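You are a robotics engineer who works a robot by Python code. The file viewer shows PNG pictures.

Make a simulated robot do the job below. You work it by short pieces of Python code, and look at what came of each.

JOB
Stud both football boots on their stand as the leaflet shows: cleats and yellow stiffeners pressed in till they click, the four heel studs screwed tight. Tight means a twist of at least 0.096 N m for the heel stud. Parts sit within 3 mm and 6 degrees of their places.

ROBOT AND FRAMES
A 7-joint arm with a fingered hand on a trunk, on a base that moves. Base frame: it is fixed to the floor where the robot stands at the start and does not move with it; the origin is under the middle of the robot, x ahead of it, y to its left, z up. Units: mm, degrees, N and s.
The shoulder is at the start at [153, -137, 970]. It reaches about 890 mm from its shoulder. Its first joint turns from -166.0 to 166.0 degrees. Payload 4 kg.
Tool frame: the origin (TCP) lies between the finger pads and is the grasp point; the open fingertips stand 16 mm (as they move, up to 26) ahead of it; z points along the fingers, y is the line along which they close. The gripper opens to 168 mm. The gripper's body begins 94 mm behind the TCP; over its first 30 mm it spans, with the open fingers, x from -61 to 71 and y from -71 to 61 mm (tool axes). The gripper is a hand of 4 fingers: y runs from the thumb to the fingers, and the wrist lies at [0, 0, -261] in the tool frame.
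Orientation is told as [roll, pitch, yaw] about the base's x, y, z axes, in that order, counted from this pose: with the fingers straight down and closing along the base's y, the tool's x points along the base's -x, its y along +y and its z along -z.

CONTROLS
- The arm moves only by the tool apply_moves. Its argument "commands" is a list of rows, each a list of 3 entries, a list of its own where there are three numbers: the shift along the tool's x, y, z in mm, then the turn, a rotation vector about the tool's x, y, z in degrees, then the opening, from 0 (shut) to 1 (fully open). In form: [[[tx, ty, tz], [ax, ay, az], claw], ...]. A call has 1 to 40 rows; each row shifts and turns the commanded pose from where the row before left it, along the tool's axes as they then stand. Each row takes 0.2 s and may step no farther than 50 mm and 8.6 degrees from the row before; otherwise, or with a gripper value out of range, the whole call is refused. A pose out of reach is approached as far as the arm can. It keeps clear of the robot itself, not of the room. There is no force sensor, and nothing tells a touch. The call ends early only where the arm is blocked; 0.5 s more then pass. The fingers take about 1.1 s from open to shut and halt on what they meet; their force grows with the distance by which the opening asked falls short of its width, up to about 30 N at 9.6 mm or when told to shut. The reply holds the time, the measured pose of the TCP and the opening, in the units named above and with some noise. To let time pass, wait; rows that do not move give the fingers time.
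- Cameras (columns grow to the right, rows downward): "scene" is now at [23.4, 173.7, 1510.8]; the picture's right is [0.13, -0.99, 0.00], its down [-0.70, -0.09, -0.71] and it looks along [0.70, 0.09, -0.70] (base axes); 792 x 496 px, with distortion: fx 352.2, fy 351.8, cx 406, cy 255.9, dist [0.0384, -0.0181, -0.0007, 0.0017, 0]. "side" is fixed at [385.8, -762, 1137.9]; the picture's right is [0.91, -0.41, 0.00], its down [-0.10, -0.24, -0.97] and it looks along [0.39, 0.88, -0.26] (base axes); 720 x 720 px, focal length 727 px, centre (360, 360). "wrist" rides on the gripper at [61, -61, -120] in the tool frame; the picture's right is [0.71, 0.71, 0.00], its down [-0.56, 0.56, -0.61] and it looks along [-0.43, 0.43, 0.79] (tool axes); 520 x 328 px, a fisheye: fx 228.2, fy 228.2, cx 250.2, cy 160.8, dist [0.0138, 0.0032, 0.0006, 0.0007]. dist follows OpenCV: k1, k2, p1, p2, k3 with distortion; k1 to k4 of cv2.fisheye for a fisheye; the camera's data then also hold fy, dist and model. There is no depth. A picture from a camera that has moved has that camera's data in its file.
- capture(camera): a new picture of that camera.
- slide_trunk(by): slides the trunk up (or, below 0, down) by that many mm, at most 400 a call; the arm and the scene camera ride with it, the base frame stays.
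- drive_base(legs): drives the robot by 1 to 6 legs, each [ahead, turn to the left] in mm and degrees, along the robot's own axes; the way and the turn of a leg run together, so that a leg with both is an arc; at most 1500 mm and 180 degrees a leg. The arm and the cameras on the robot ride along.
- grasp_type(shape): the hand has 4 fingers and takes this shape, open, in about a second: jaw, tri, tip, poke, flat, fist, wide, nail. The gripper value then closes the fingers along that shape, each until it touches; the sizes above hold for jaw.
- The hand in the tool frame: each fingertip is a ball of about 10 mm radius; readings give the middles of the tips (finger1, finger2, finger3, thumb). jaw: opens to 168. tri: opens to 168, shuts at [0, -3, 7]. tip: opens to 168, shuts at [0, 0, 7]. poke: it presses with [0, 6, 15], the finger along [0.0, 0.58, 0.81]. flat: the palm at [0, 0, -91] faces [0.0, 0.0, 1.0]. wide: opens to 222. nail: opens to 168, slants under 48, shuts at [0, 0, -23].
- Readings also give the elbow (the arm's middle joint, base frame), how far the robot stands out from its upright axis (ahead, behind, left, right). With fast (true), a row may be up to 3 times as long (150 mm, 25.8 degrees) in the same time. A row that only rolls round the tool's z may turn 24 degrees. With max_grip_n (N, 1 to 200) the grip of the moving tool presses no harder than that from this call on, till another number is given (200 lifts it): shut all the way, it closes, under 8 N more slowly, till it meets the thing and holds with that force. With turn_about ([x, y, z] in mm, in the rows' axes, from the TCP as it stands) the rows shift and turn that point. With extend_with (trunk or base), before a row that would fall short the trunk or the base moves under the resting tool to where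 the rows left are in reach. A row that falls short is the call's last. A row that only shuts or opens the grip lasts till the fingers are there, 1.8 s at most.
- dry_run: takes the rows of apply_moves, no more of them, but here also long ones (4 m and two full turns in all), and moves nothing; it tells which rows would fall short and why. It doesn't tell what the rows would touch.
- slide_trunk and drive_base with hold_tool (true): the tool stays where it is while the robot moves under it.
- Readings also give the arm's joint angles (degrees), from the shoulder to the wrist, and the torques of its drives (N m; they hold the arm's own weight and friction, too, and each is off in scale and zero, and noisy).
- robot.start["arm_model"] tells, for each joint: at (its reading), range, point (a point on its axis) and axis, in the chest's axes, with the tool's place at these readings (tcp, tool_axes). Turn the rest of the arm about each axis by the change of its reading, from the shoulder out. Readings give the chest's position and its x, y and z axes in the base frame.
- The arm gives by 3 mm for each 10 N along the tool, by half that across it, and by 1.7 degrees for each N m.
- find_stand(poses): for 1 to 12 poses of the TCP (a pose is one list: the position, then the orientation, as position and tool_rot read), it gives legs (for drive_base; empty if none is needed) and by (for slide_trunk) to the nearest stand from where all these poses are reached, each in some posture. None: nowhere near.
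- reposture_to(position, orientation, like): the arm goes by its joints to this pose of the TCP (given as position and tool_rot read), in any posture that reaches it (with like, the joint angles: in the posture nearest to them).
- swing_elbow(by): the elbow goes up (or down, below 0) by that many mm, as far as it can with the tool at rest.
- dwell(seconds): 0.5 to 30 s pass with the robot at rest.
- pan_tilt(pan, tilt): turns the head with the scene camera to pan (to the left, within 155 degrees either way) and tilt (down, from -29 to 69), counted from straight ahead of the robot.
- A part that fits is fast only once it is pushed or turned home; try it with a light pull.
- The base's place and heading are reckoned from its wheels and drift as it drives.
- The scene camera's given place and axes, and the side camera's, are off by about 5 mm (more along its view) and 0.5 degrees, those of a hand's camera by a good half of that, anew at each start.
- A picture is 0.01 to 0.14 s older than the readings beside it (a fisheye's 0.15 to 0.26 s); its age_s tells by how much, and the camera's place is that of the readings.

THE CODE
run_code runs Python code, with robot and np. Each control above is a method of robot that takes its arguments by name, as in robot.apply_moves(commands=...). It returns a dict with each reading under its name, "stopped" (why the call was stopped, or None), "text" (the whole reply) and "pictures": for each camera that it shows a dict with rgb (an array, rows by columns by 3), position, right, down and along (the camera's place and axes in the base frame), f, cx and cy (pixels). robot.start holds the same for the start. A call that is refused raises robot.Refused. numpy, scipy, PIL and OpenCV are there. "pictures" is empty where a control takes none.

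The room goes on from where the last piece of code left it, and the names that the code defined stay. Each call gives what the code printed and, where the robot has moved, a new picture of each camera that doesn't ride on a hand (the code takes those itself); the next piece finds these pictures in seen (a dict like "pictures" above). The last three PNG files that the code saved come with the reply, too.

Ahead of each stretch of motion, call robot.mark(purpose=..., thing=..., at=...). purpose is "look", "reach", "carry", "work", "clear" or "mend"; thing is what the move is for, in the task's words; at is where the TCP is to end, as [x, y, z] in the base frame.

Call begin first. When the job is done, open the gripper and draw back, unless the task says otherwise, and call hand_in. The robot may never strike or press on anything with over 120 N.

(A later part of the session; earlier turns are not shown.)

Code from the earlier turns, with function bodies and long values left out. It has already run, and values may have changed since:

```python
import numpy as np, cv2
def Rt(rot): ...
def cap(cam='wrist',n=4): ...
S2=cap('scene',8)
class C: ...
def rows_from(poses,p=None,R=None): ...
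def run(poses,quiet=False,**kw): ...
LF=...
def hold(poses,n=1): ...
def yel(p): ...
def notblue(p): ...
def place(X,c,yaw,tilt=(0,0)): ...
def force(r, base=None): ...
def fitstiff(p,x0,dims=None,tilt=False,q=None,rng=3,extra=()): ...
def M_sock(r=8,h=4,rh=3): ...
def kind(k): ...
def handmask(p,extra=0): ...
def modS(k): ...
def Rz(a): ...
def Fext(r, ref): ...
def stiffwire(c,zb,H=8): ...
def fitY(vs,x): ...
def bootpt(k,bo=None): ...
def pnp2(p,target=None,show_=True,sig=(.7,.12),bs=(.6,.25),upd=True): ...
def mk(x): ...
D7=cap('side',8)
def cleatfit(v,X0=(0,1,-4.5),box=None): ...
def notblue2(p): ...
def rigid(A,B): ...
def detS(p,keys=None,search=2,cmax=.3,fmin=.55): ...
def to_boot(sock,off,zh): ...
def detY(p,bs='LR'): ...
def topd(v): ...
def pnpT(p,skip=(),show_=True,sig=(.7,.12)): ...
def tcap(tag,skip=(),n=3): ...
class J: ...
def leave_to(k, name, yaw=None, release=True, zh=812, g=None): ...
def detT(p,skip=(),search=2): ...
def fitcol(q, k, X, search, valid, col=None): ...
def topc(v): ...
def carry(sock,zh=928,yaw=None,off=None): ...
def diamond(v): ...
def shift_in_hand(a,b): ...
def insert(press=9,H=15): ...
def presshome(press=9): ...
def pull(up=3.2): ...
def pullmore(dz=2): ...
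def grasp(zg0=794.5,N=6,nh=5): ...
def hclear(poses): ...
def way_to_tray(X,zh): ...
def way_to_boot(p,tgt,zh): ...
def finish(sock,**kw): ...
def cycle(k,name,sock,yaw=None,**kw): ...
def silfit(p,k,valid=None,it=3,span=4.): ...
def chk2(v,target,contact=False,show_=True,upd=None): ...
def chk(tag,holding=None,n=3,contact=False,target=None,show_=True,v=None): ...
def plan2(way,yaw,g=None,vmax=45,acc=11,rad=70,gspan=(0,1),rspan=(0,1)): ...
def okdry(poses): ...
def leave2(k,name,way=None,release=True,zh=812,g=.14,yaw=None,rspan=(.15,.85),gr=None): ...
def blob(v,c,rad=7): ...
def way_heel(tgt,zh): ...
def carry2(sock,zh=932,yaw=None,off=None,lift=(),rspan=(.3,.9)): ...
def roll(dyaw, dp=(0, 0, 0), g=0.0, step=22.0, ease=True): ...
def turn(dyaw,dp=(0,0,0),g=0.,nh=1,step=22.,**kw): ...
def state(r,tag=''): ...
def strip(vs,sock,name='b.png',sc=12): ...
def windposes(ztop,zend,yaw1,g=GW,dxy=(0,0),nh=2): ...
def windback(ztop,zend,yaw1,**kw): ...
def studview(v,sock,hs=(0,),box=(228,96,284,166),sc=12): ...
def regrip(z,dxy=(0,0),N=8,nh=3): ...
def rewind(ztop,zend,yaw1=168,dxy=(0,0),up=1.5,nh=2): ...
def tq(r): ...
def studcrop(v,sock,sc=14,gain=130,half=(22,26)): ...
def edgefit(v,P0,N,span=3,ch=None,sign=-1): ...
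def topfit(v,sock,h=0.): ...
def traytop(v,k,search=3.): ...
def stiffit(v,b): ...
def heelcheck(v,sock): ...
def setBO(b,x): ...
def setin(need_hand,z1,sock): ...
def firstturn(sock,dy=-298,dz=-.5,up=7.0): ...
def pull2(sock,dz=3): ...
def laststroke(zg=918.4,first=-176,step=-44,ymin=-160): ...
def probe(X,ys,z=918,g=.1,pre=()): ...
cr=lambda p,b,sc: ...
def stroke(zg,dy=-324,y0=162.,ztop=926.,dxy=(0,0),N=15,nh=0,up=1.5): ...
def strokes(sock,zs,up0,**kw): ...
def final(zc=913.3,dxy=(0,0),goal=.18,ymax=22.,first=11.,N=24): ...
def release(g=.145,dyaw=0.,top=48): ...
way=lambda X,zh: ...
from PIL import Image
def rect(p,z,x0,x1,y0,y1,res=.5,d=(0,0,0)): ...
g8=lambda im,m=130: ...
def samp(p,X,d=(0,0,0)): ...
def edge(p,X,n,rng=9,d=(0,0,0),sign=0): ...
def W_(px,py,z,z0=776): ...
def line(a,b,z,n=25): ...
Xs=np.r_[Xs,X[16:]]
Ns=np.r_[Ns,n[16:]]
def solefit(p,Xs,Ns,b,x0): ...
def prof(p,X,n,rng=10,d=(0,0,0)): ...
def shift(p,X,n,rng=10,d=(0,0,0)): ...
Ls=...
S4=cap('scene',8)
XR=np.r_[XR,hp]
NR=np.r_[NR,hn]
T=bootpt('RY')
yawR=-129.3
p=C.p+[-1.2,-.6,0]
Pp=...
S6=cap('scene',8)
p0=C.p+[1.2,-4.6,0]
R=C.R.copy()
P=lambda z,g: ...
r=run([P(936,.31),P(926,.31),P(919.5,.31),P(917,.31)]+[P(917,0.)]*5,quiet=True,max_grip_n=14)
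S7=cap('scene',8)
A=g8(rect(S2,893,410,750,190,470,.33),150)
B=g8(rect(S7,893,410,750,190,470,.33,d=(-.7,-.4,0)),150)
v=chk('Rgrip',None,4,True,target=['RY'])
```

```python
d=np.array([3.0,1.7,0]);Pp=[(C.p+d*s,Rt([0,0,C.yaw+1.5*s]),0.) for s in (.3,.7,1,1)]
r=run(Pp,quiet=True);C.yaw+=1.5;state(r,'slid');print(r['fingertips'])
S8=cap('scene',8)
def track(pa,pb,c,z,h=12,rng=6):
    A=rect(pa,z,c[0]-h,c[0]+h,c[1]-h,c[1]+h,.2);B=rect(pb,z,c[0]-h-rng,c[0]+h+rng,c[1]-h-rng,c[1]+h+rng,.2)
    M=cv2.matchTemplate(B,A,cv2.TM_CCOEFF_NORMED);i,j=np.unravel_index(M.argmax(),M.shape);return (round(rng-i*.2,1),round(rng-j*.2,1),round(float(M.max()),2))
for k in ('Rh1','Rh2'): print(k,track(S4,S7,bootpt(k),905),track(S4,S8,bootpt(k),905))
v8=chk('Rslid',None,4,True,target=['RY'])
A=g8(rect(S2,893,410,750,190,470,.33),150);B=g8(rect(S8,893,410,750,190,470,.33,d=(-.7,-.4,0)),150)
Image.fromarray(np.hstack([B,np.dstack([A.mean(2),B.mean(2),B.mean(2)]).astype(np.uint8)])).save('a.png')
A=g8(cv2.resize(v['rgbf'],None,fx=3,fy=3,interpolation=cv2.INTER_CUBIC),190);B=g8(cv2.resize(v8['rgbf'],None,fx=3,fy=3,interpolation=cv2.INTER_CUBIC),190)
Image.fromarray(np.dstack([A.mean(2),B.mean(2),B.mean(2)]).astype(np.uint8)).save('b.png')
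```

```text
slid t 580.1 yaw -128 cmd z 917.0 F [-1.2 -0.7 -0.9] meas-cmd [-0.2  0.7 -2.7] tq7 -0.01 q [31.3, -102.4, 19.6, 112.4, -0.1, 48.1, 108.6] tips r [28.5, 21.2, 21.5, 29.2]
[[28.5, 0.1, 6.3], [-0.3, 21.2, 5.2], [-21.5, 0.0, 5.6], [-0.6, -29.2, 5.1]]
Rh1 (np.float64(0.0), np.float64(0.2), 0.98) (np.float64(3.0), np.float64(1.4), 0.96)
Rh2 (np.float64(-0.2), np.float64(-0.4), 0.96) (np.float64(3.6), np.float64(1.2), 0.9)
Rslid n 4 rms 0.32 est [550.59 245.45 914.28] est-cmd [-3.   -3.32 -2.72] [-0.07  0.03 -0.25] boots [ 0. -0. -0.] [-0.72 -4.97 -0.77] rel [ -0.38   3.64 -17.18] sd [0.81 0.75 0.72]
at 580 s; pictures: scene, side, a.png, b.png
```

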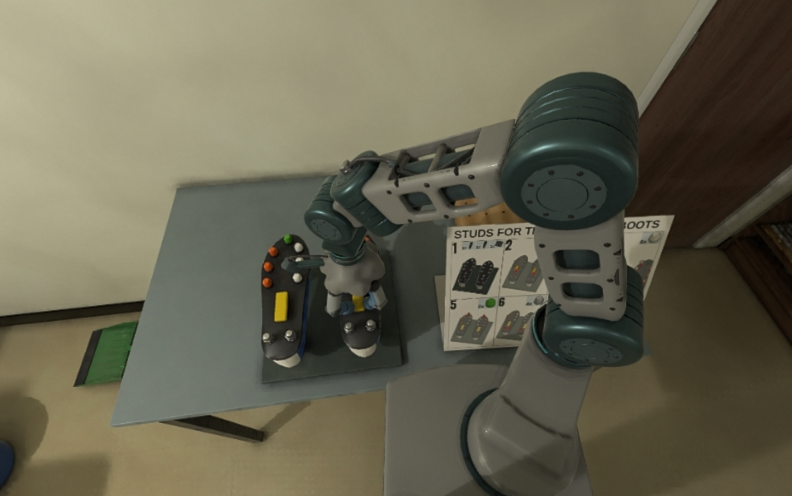

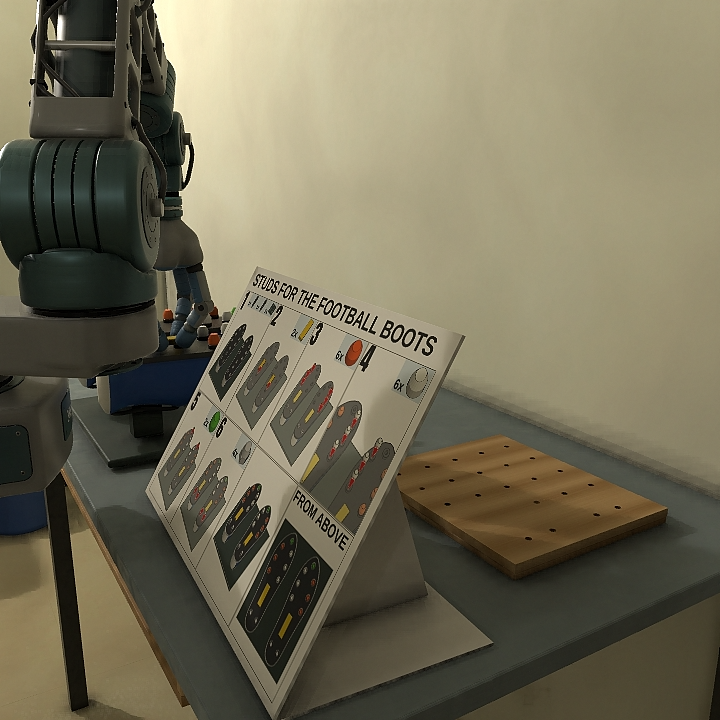

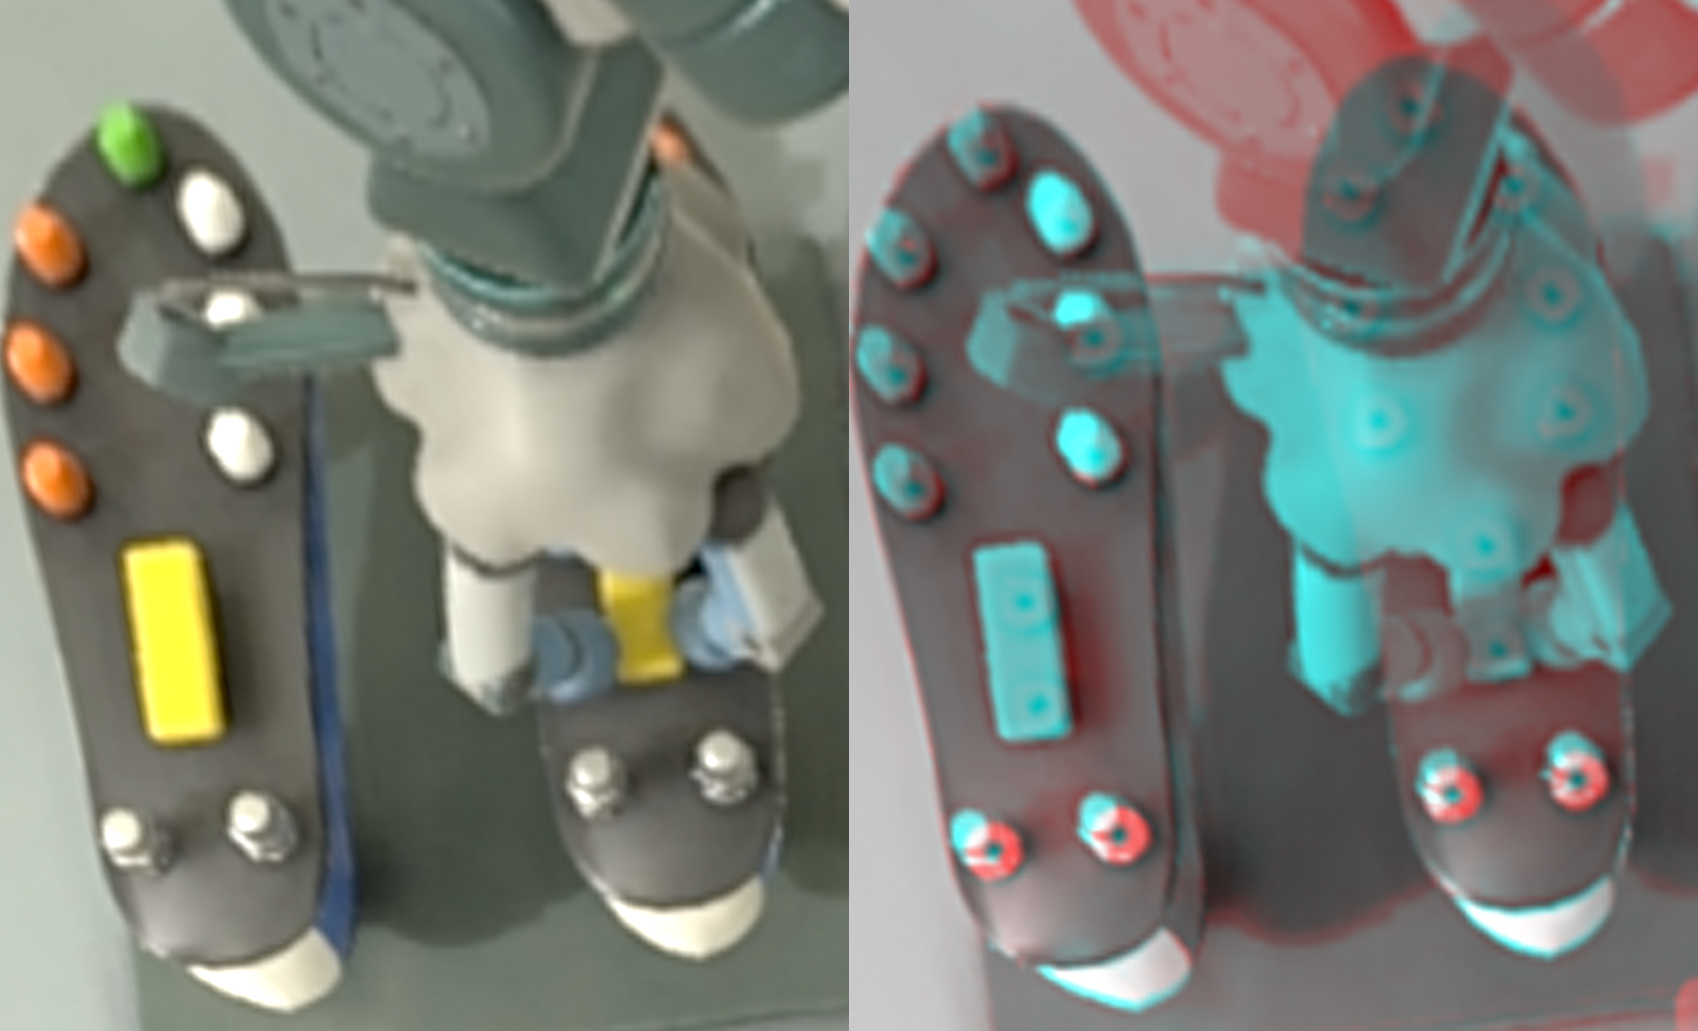

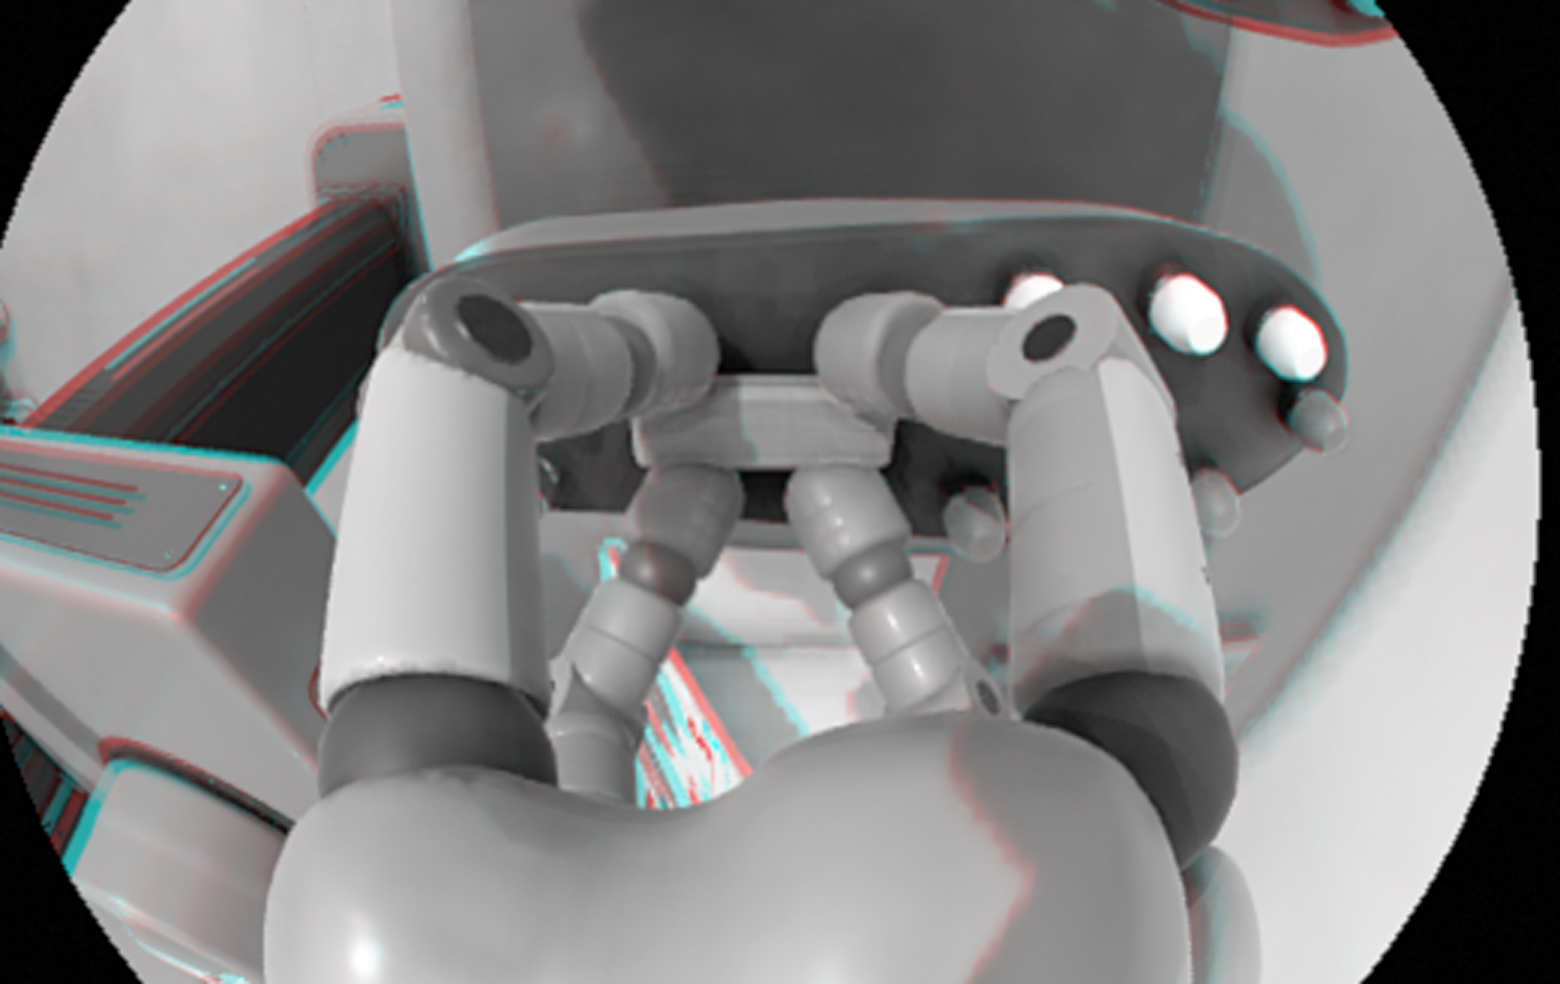

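```python
p=C.p+[-1.0,-.7,0];R=C.R.copy();E_=np.array([535.,95.,1120.])
sv=(C.p.copy(),C.g);C.p=p+[0,0,9];C.g=.33
Pp=plan2([p+[0,0,120],E_],C.yaw,g=1.,vmax=45,acc=11,rad=90,gspan=(.2,.9));C.p,C.g=sv
first=[(p,R,0.)];rest=[(p,R,.33),(p+[0,0,3],R,.33),(p+[0,0,9],R,.33)]+Pp
for q_ in rest: print(q_[0].round(),round(q_[2],2))
print(robot.dry_run(commands=rows_from(first+rest))['text']);print(hclear(rest).min(0))
tips=np.array([q_[0]+q_[1]@np.array(t)for q_ in Pp for t in ([104,0,16],[-104,0,16],[0,104,16],[0,-104,16])]);print(np.linalg.norm(tips[:,None]-LF[None],axis=2).min())
```

```text
[553. 248. 917.] 0.33
[553. 248. 920.] 0.33
[553. 248. 926.] 0.33
[553. 248. 936.] 0.33
[553. 248. 955.] 0.33
[553. 248. 984.] 0.43
[ 551.  237. 1021.] 0.52
[ 548.  212. 1051.] 0.62
[ 545.  180. 1074.] 0.71
[ 541.  146. 1092.] 0.81
[ 538.  120. 1106.] 0.9
[ 536.  103. 1115.] 1.0
[ 535.   95. 1120.] 1.0
every row is in reach
fingertips at the last pose, as now bent (base frame): [[553.0, 117.0, 1112.0], [552.0, 82.0, 1112.0], [523.0, 78.0, 1112.0], [513.0, 113.0, 1113.0]]
[129.46  75.22 231.43]
40.742531970631944
at 580 s; pictures: scene, side
```

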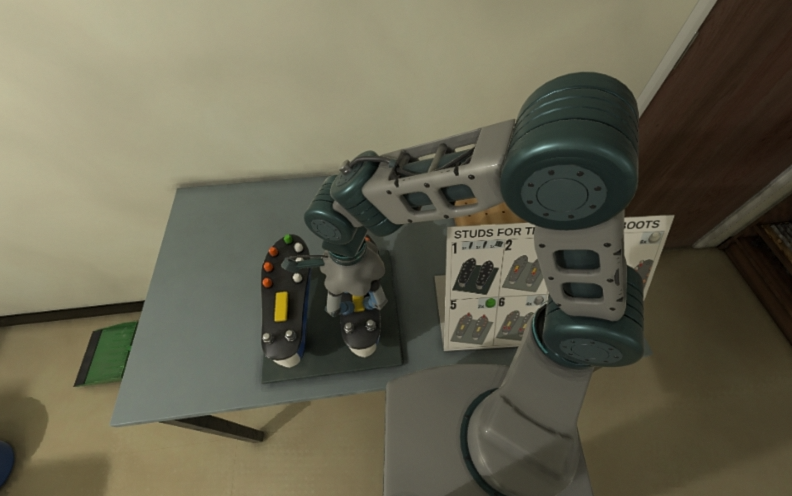

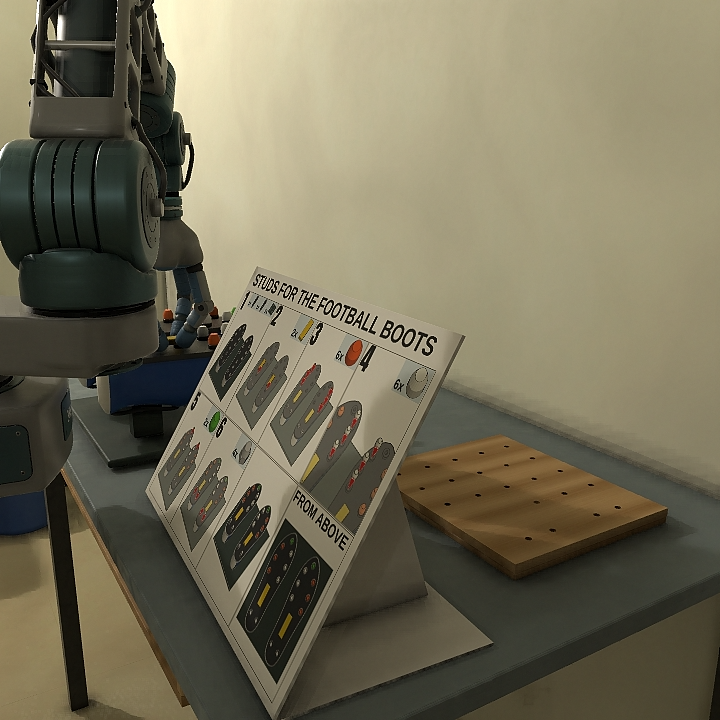

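```python
run(first,quiet=True)
robot.mark(purpose='clear',thing='right football boot',at=E_.tolist())
r=run(rest,quiet=True,max_grip_n=200);print(r['text'])
S9=cap('scene',10);D9=cap('side',6)
print('L',solefit(S9,Xs,Ns,'L',(-.5,.3,0)));print('R',solefit(S9,XR,NR,'R',(0,0,-.2)))
for k,(X_,n_) in Ls.items(): print(k,n_[0].round(2),shift(S9,X_,n_,7))
A=g8(rect(S2,893,410,750,190,480,.33),150);B=g8(rect(S9,893,410,750,190,480,.33,d=(-.7,-.4,0)),150)
Image.fromarray(np.hstack([B,np.dstack([A.mean(2),B.mean(2),B.mean(2)]).astype(np.uint8)])).save('a.png')
Image.fromarray(np.hstack([g8(cr(D9,(60,280,260,480),4),200),g8(cr(D9,(240,480,360,680),4),200)])).save('b.png')
```

```text
time_s: 584.3
position: [536.2, 95.1, 1117.5]
tool_rot: [0.0, 0.0, -127.7]
finger_gap: 167.9
shape: jaw
fingertips: [[93.1, 0.4, 7.5], [0.6, 93.7, 6.6], [-93.8, -0.6, 7.5], [-0.2, -94.4, 7.6]]
joint angles: [46.8, -106.2, -15.5, 110.6, -0.8, 84.8, 97.7]
joint torques: [-0.62, -0.64, -5.69, -6.0, 0.11, 0.03, -0.01]
elbow: [387.0, -154.9, 1366.6]
joints allow a turn about the tool's z of: [80.0, -270.0]
trunk travel left (down, up): [-590.0, 0.0]
robot x, y, heading: [234.7, 2.3, -0.3]
stands out: [391.0, 255.0, 267.0, 267.0]
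chest position: [234.1, -0.9, 1105.9]
chest axes: [[1.0, -0.006, -0.0002], [0.006, 1.0, -0.0002], [0.0002, 0.0002, 1.0]]
head pan, tilt: [0.1, 58.0]
L (array([-0.34,  0.45,  0.04]), np.int64(113), np.float64(0.22540488277816106))
R (array([ 0.25, -0.68, -0.03]), np.int64(31), np.float64(0.232155132690448))
table near a [0.99 0.11 0.  ] (-0.6, np.float32(0.849))
table near b [0.99 0.11 0.  ] (-0.8, np.float32(0.962))
table left a [ 0.11 -0.99  0.  ] (0.4, np.float32(1.0))
table left b [ 0.14 -0.99  0.  ] (0.8, np.float32(0.865))
stand near a [0.99 0.11 0.  ] (-0.4, np.float32(0.992))
stand near b [0.99 0.11 0.  ] (-0.3, np.float32(0.992))
stand far [0.99 0.13 0.  ] (-0.8, np.float32(0.994))
stand right [ 0.11 -0.99  0.  ] (0.4, np.float32(0.997))
stand left [ 0.13 -0.99  0.  ] (0.1, np.float32(0.991))
leaflet base left [ 0.08 -1.    0.  ] (0.4, np.float32(0.999))
leaflet base far [0.99 0.12 0.  ] (-1.1, np.float32(0.989))
at 584 s; pictures: scene, side, a.png, b.png
```

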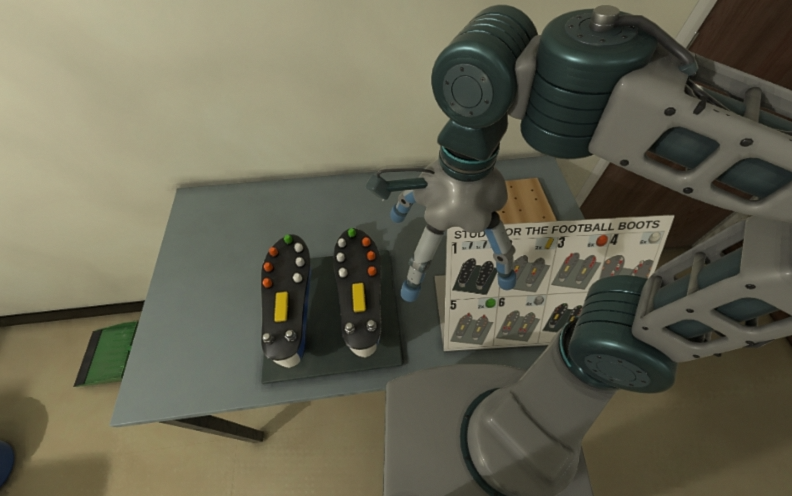

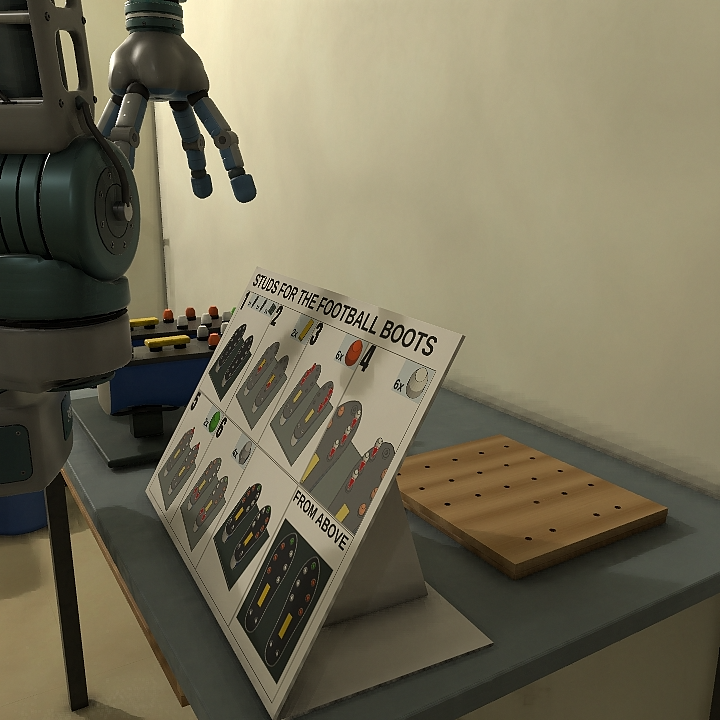

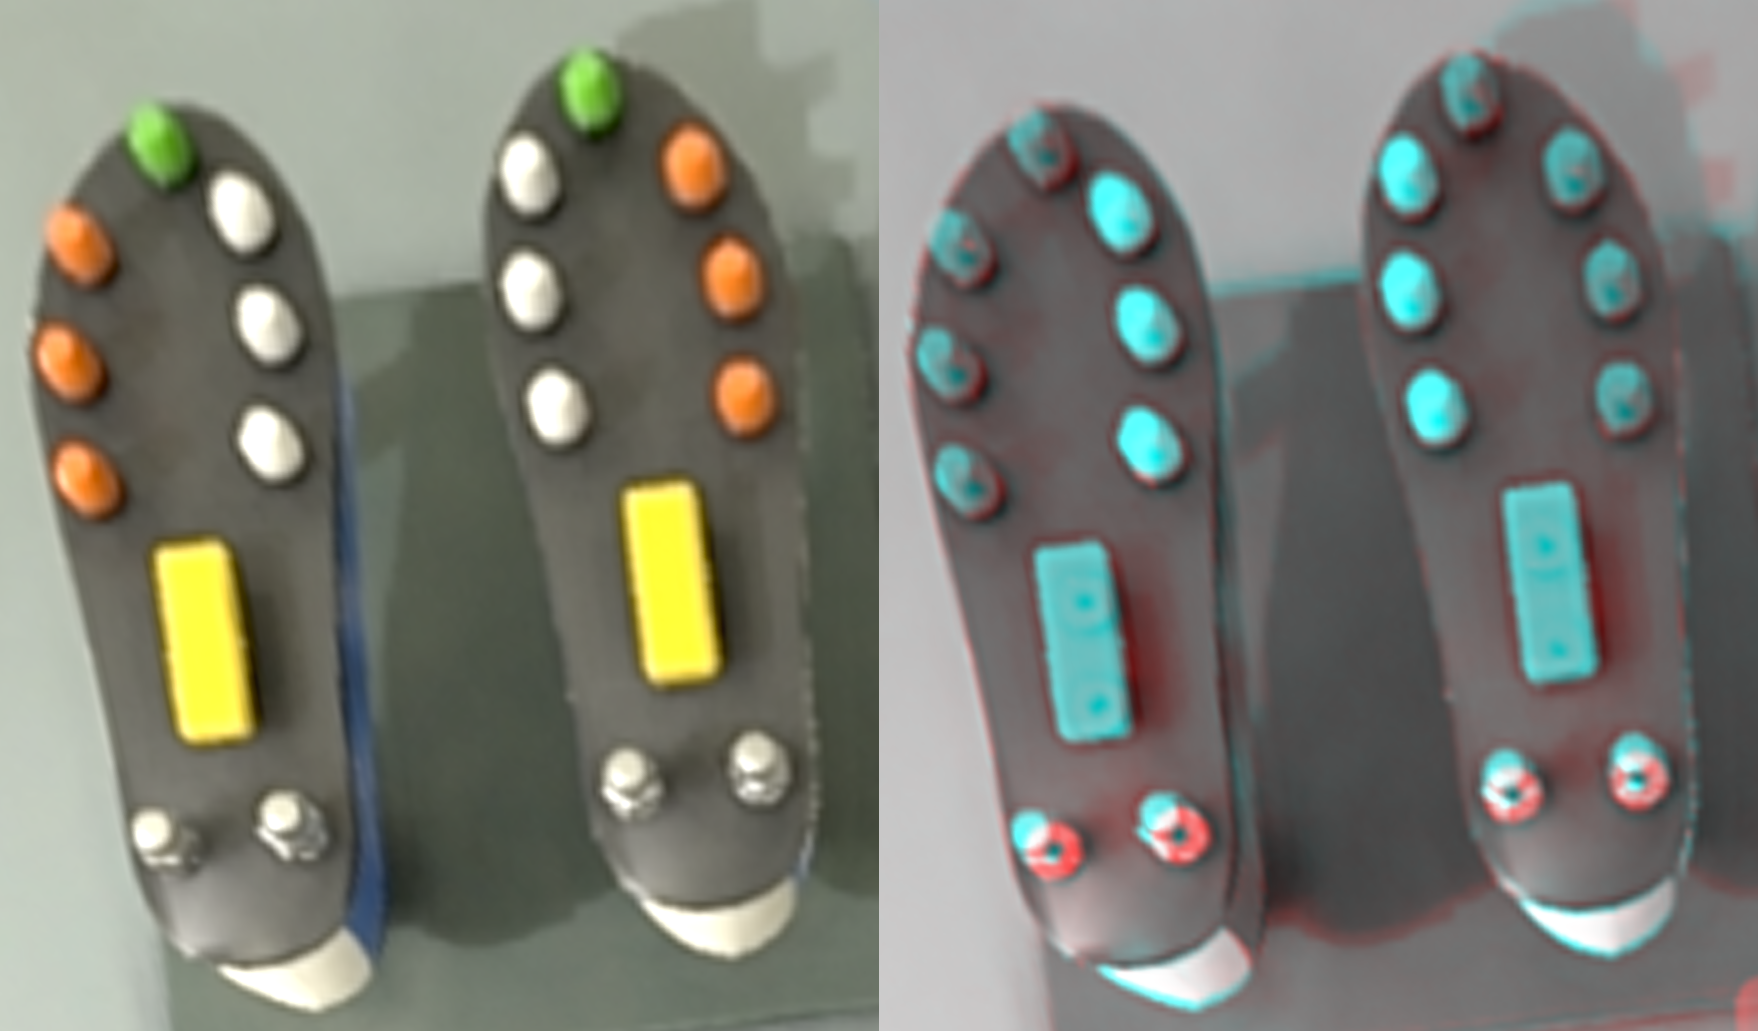

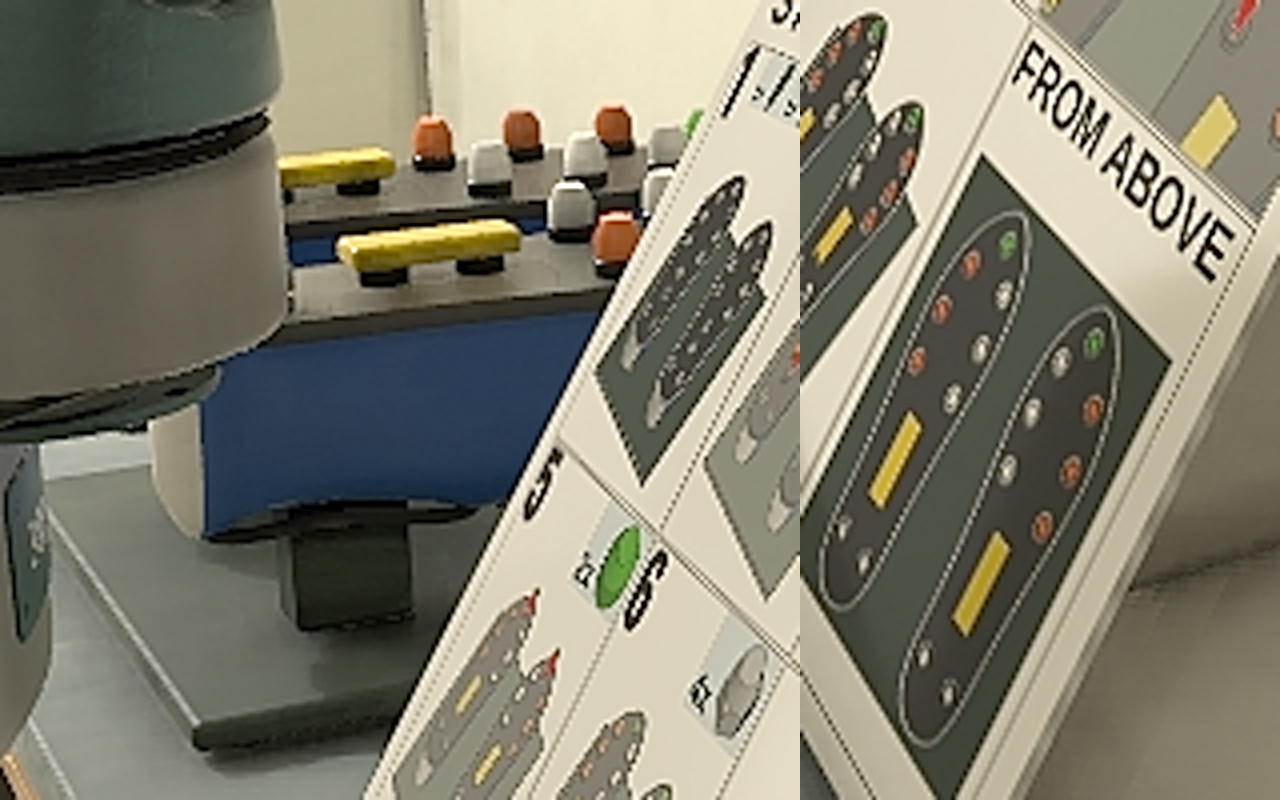

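```python
def ycen(p,box):
    im=p['rgbf'][box[1]:box[3],box[0]:box[2]] if 'rgbf' in p else p['rgb'][box[1]:box[3],box[0]:box[2]].astype(float)
    m=(np.minimum(im[...,0],im[...,1])>2.0*im[...,2]+8)&(im[...,1]>.75*im[...,0])&(im[...,1]<1.05*im[...,0]);ys,xs=np.nonzero(m)
    return (round(xs.mean()+box[0],1),round(ys.mean()+box[1],2),len(xs)) if len(xs) else None
for nme in ('D5','D6','D7','Dc','Dm','D9'):
    p=globals().get(nme)
    if isinstance(p,dict): print(nme,'R',ycen(p,(160,330,180,355)),'L',ycen(p,(138,312,152,330)))
Image.fromarray(np.vstack([g8(cr(p,(100,295,250,370),7),200) for p in (D7,D9) if 'rgbf' in p])).save('a.png')
```

```text
D5 R (np.float64(169.5), np.float64(340.7), 162) L None
D6 R None L None
D7 R None L None
Dc R None L (np.float64(146.0), np.float64(315.0), 1)
Dm R (np.float64(169.1), np.float64(341.58), 132) L (np.float64(144.4), np.float64(322.36), 78)
D9 R (np.float64(169.4), np.float64(341.09), 139) L (np.float64(144.1), np.float64(322.42), 77)
at 584 s; pictures: a.png
```

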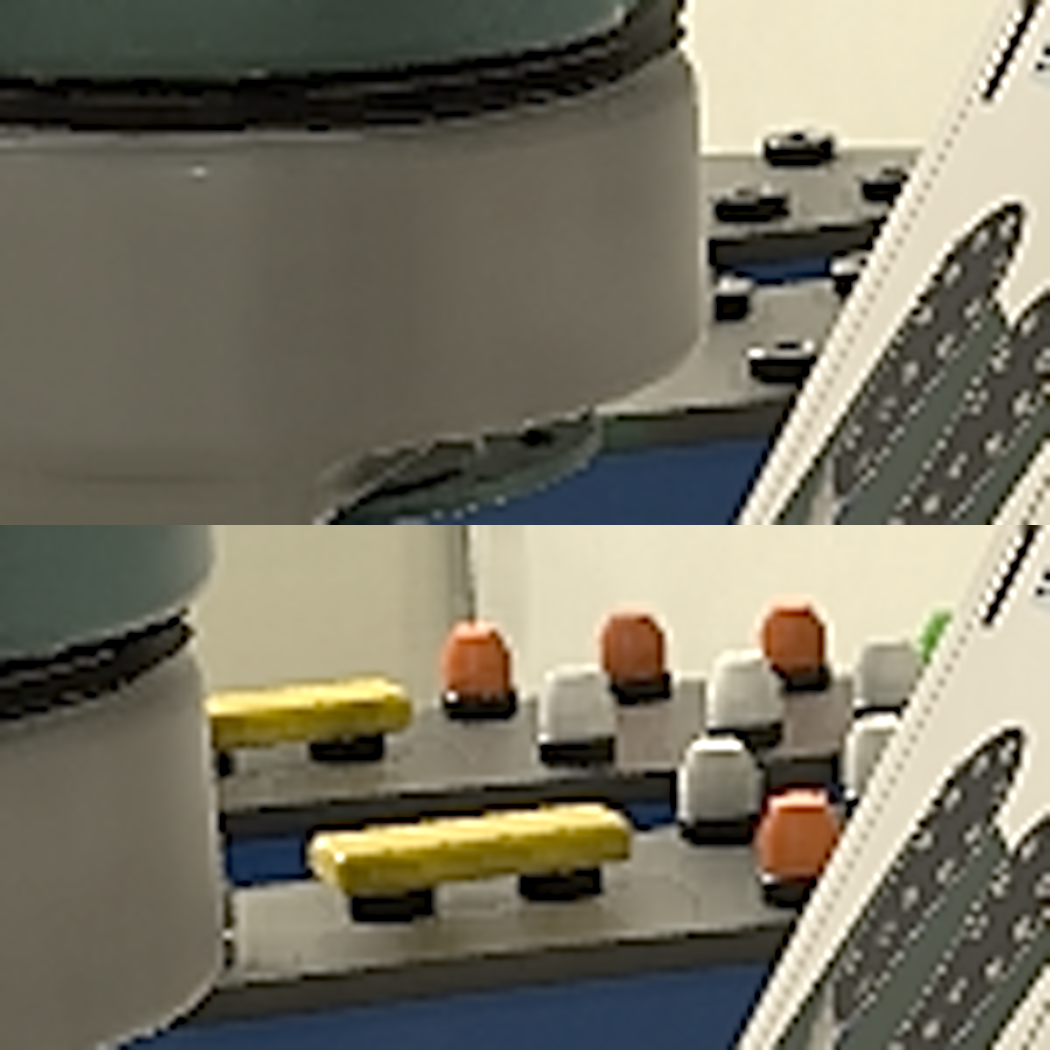

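Request:
hand_in()

```text
Handed in.
```

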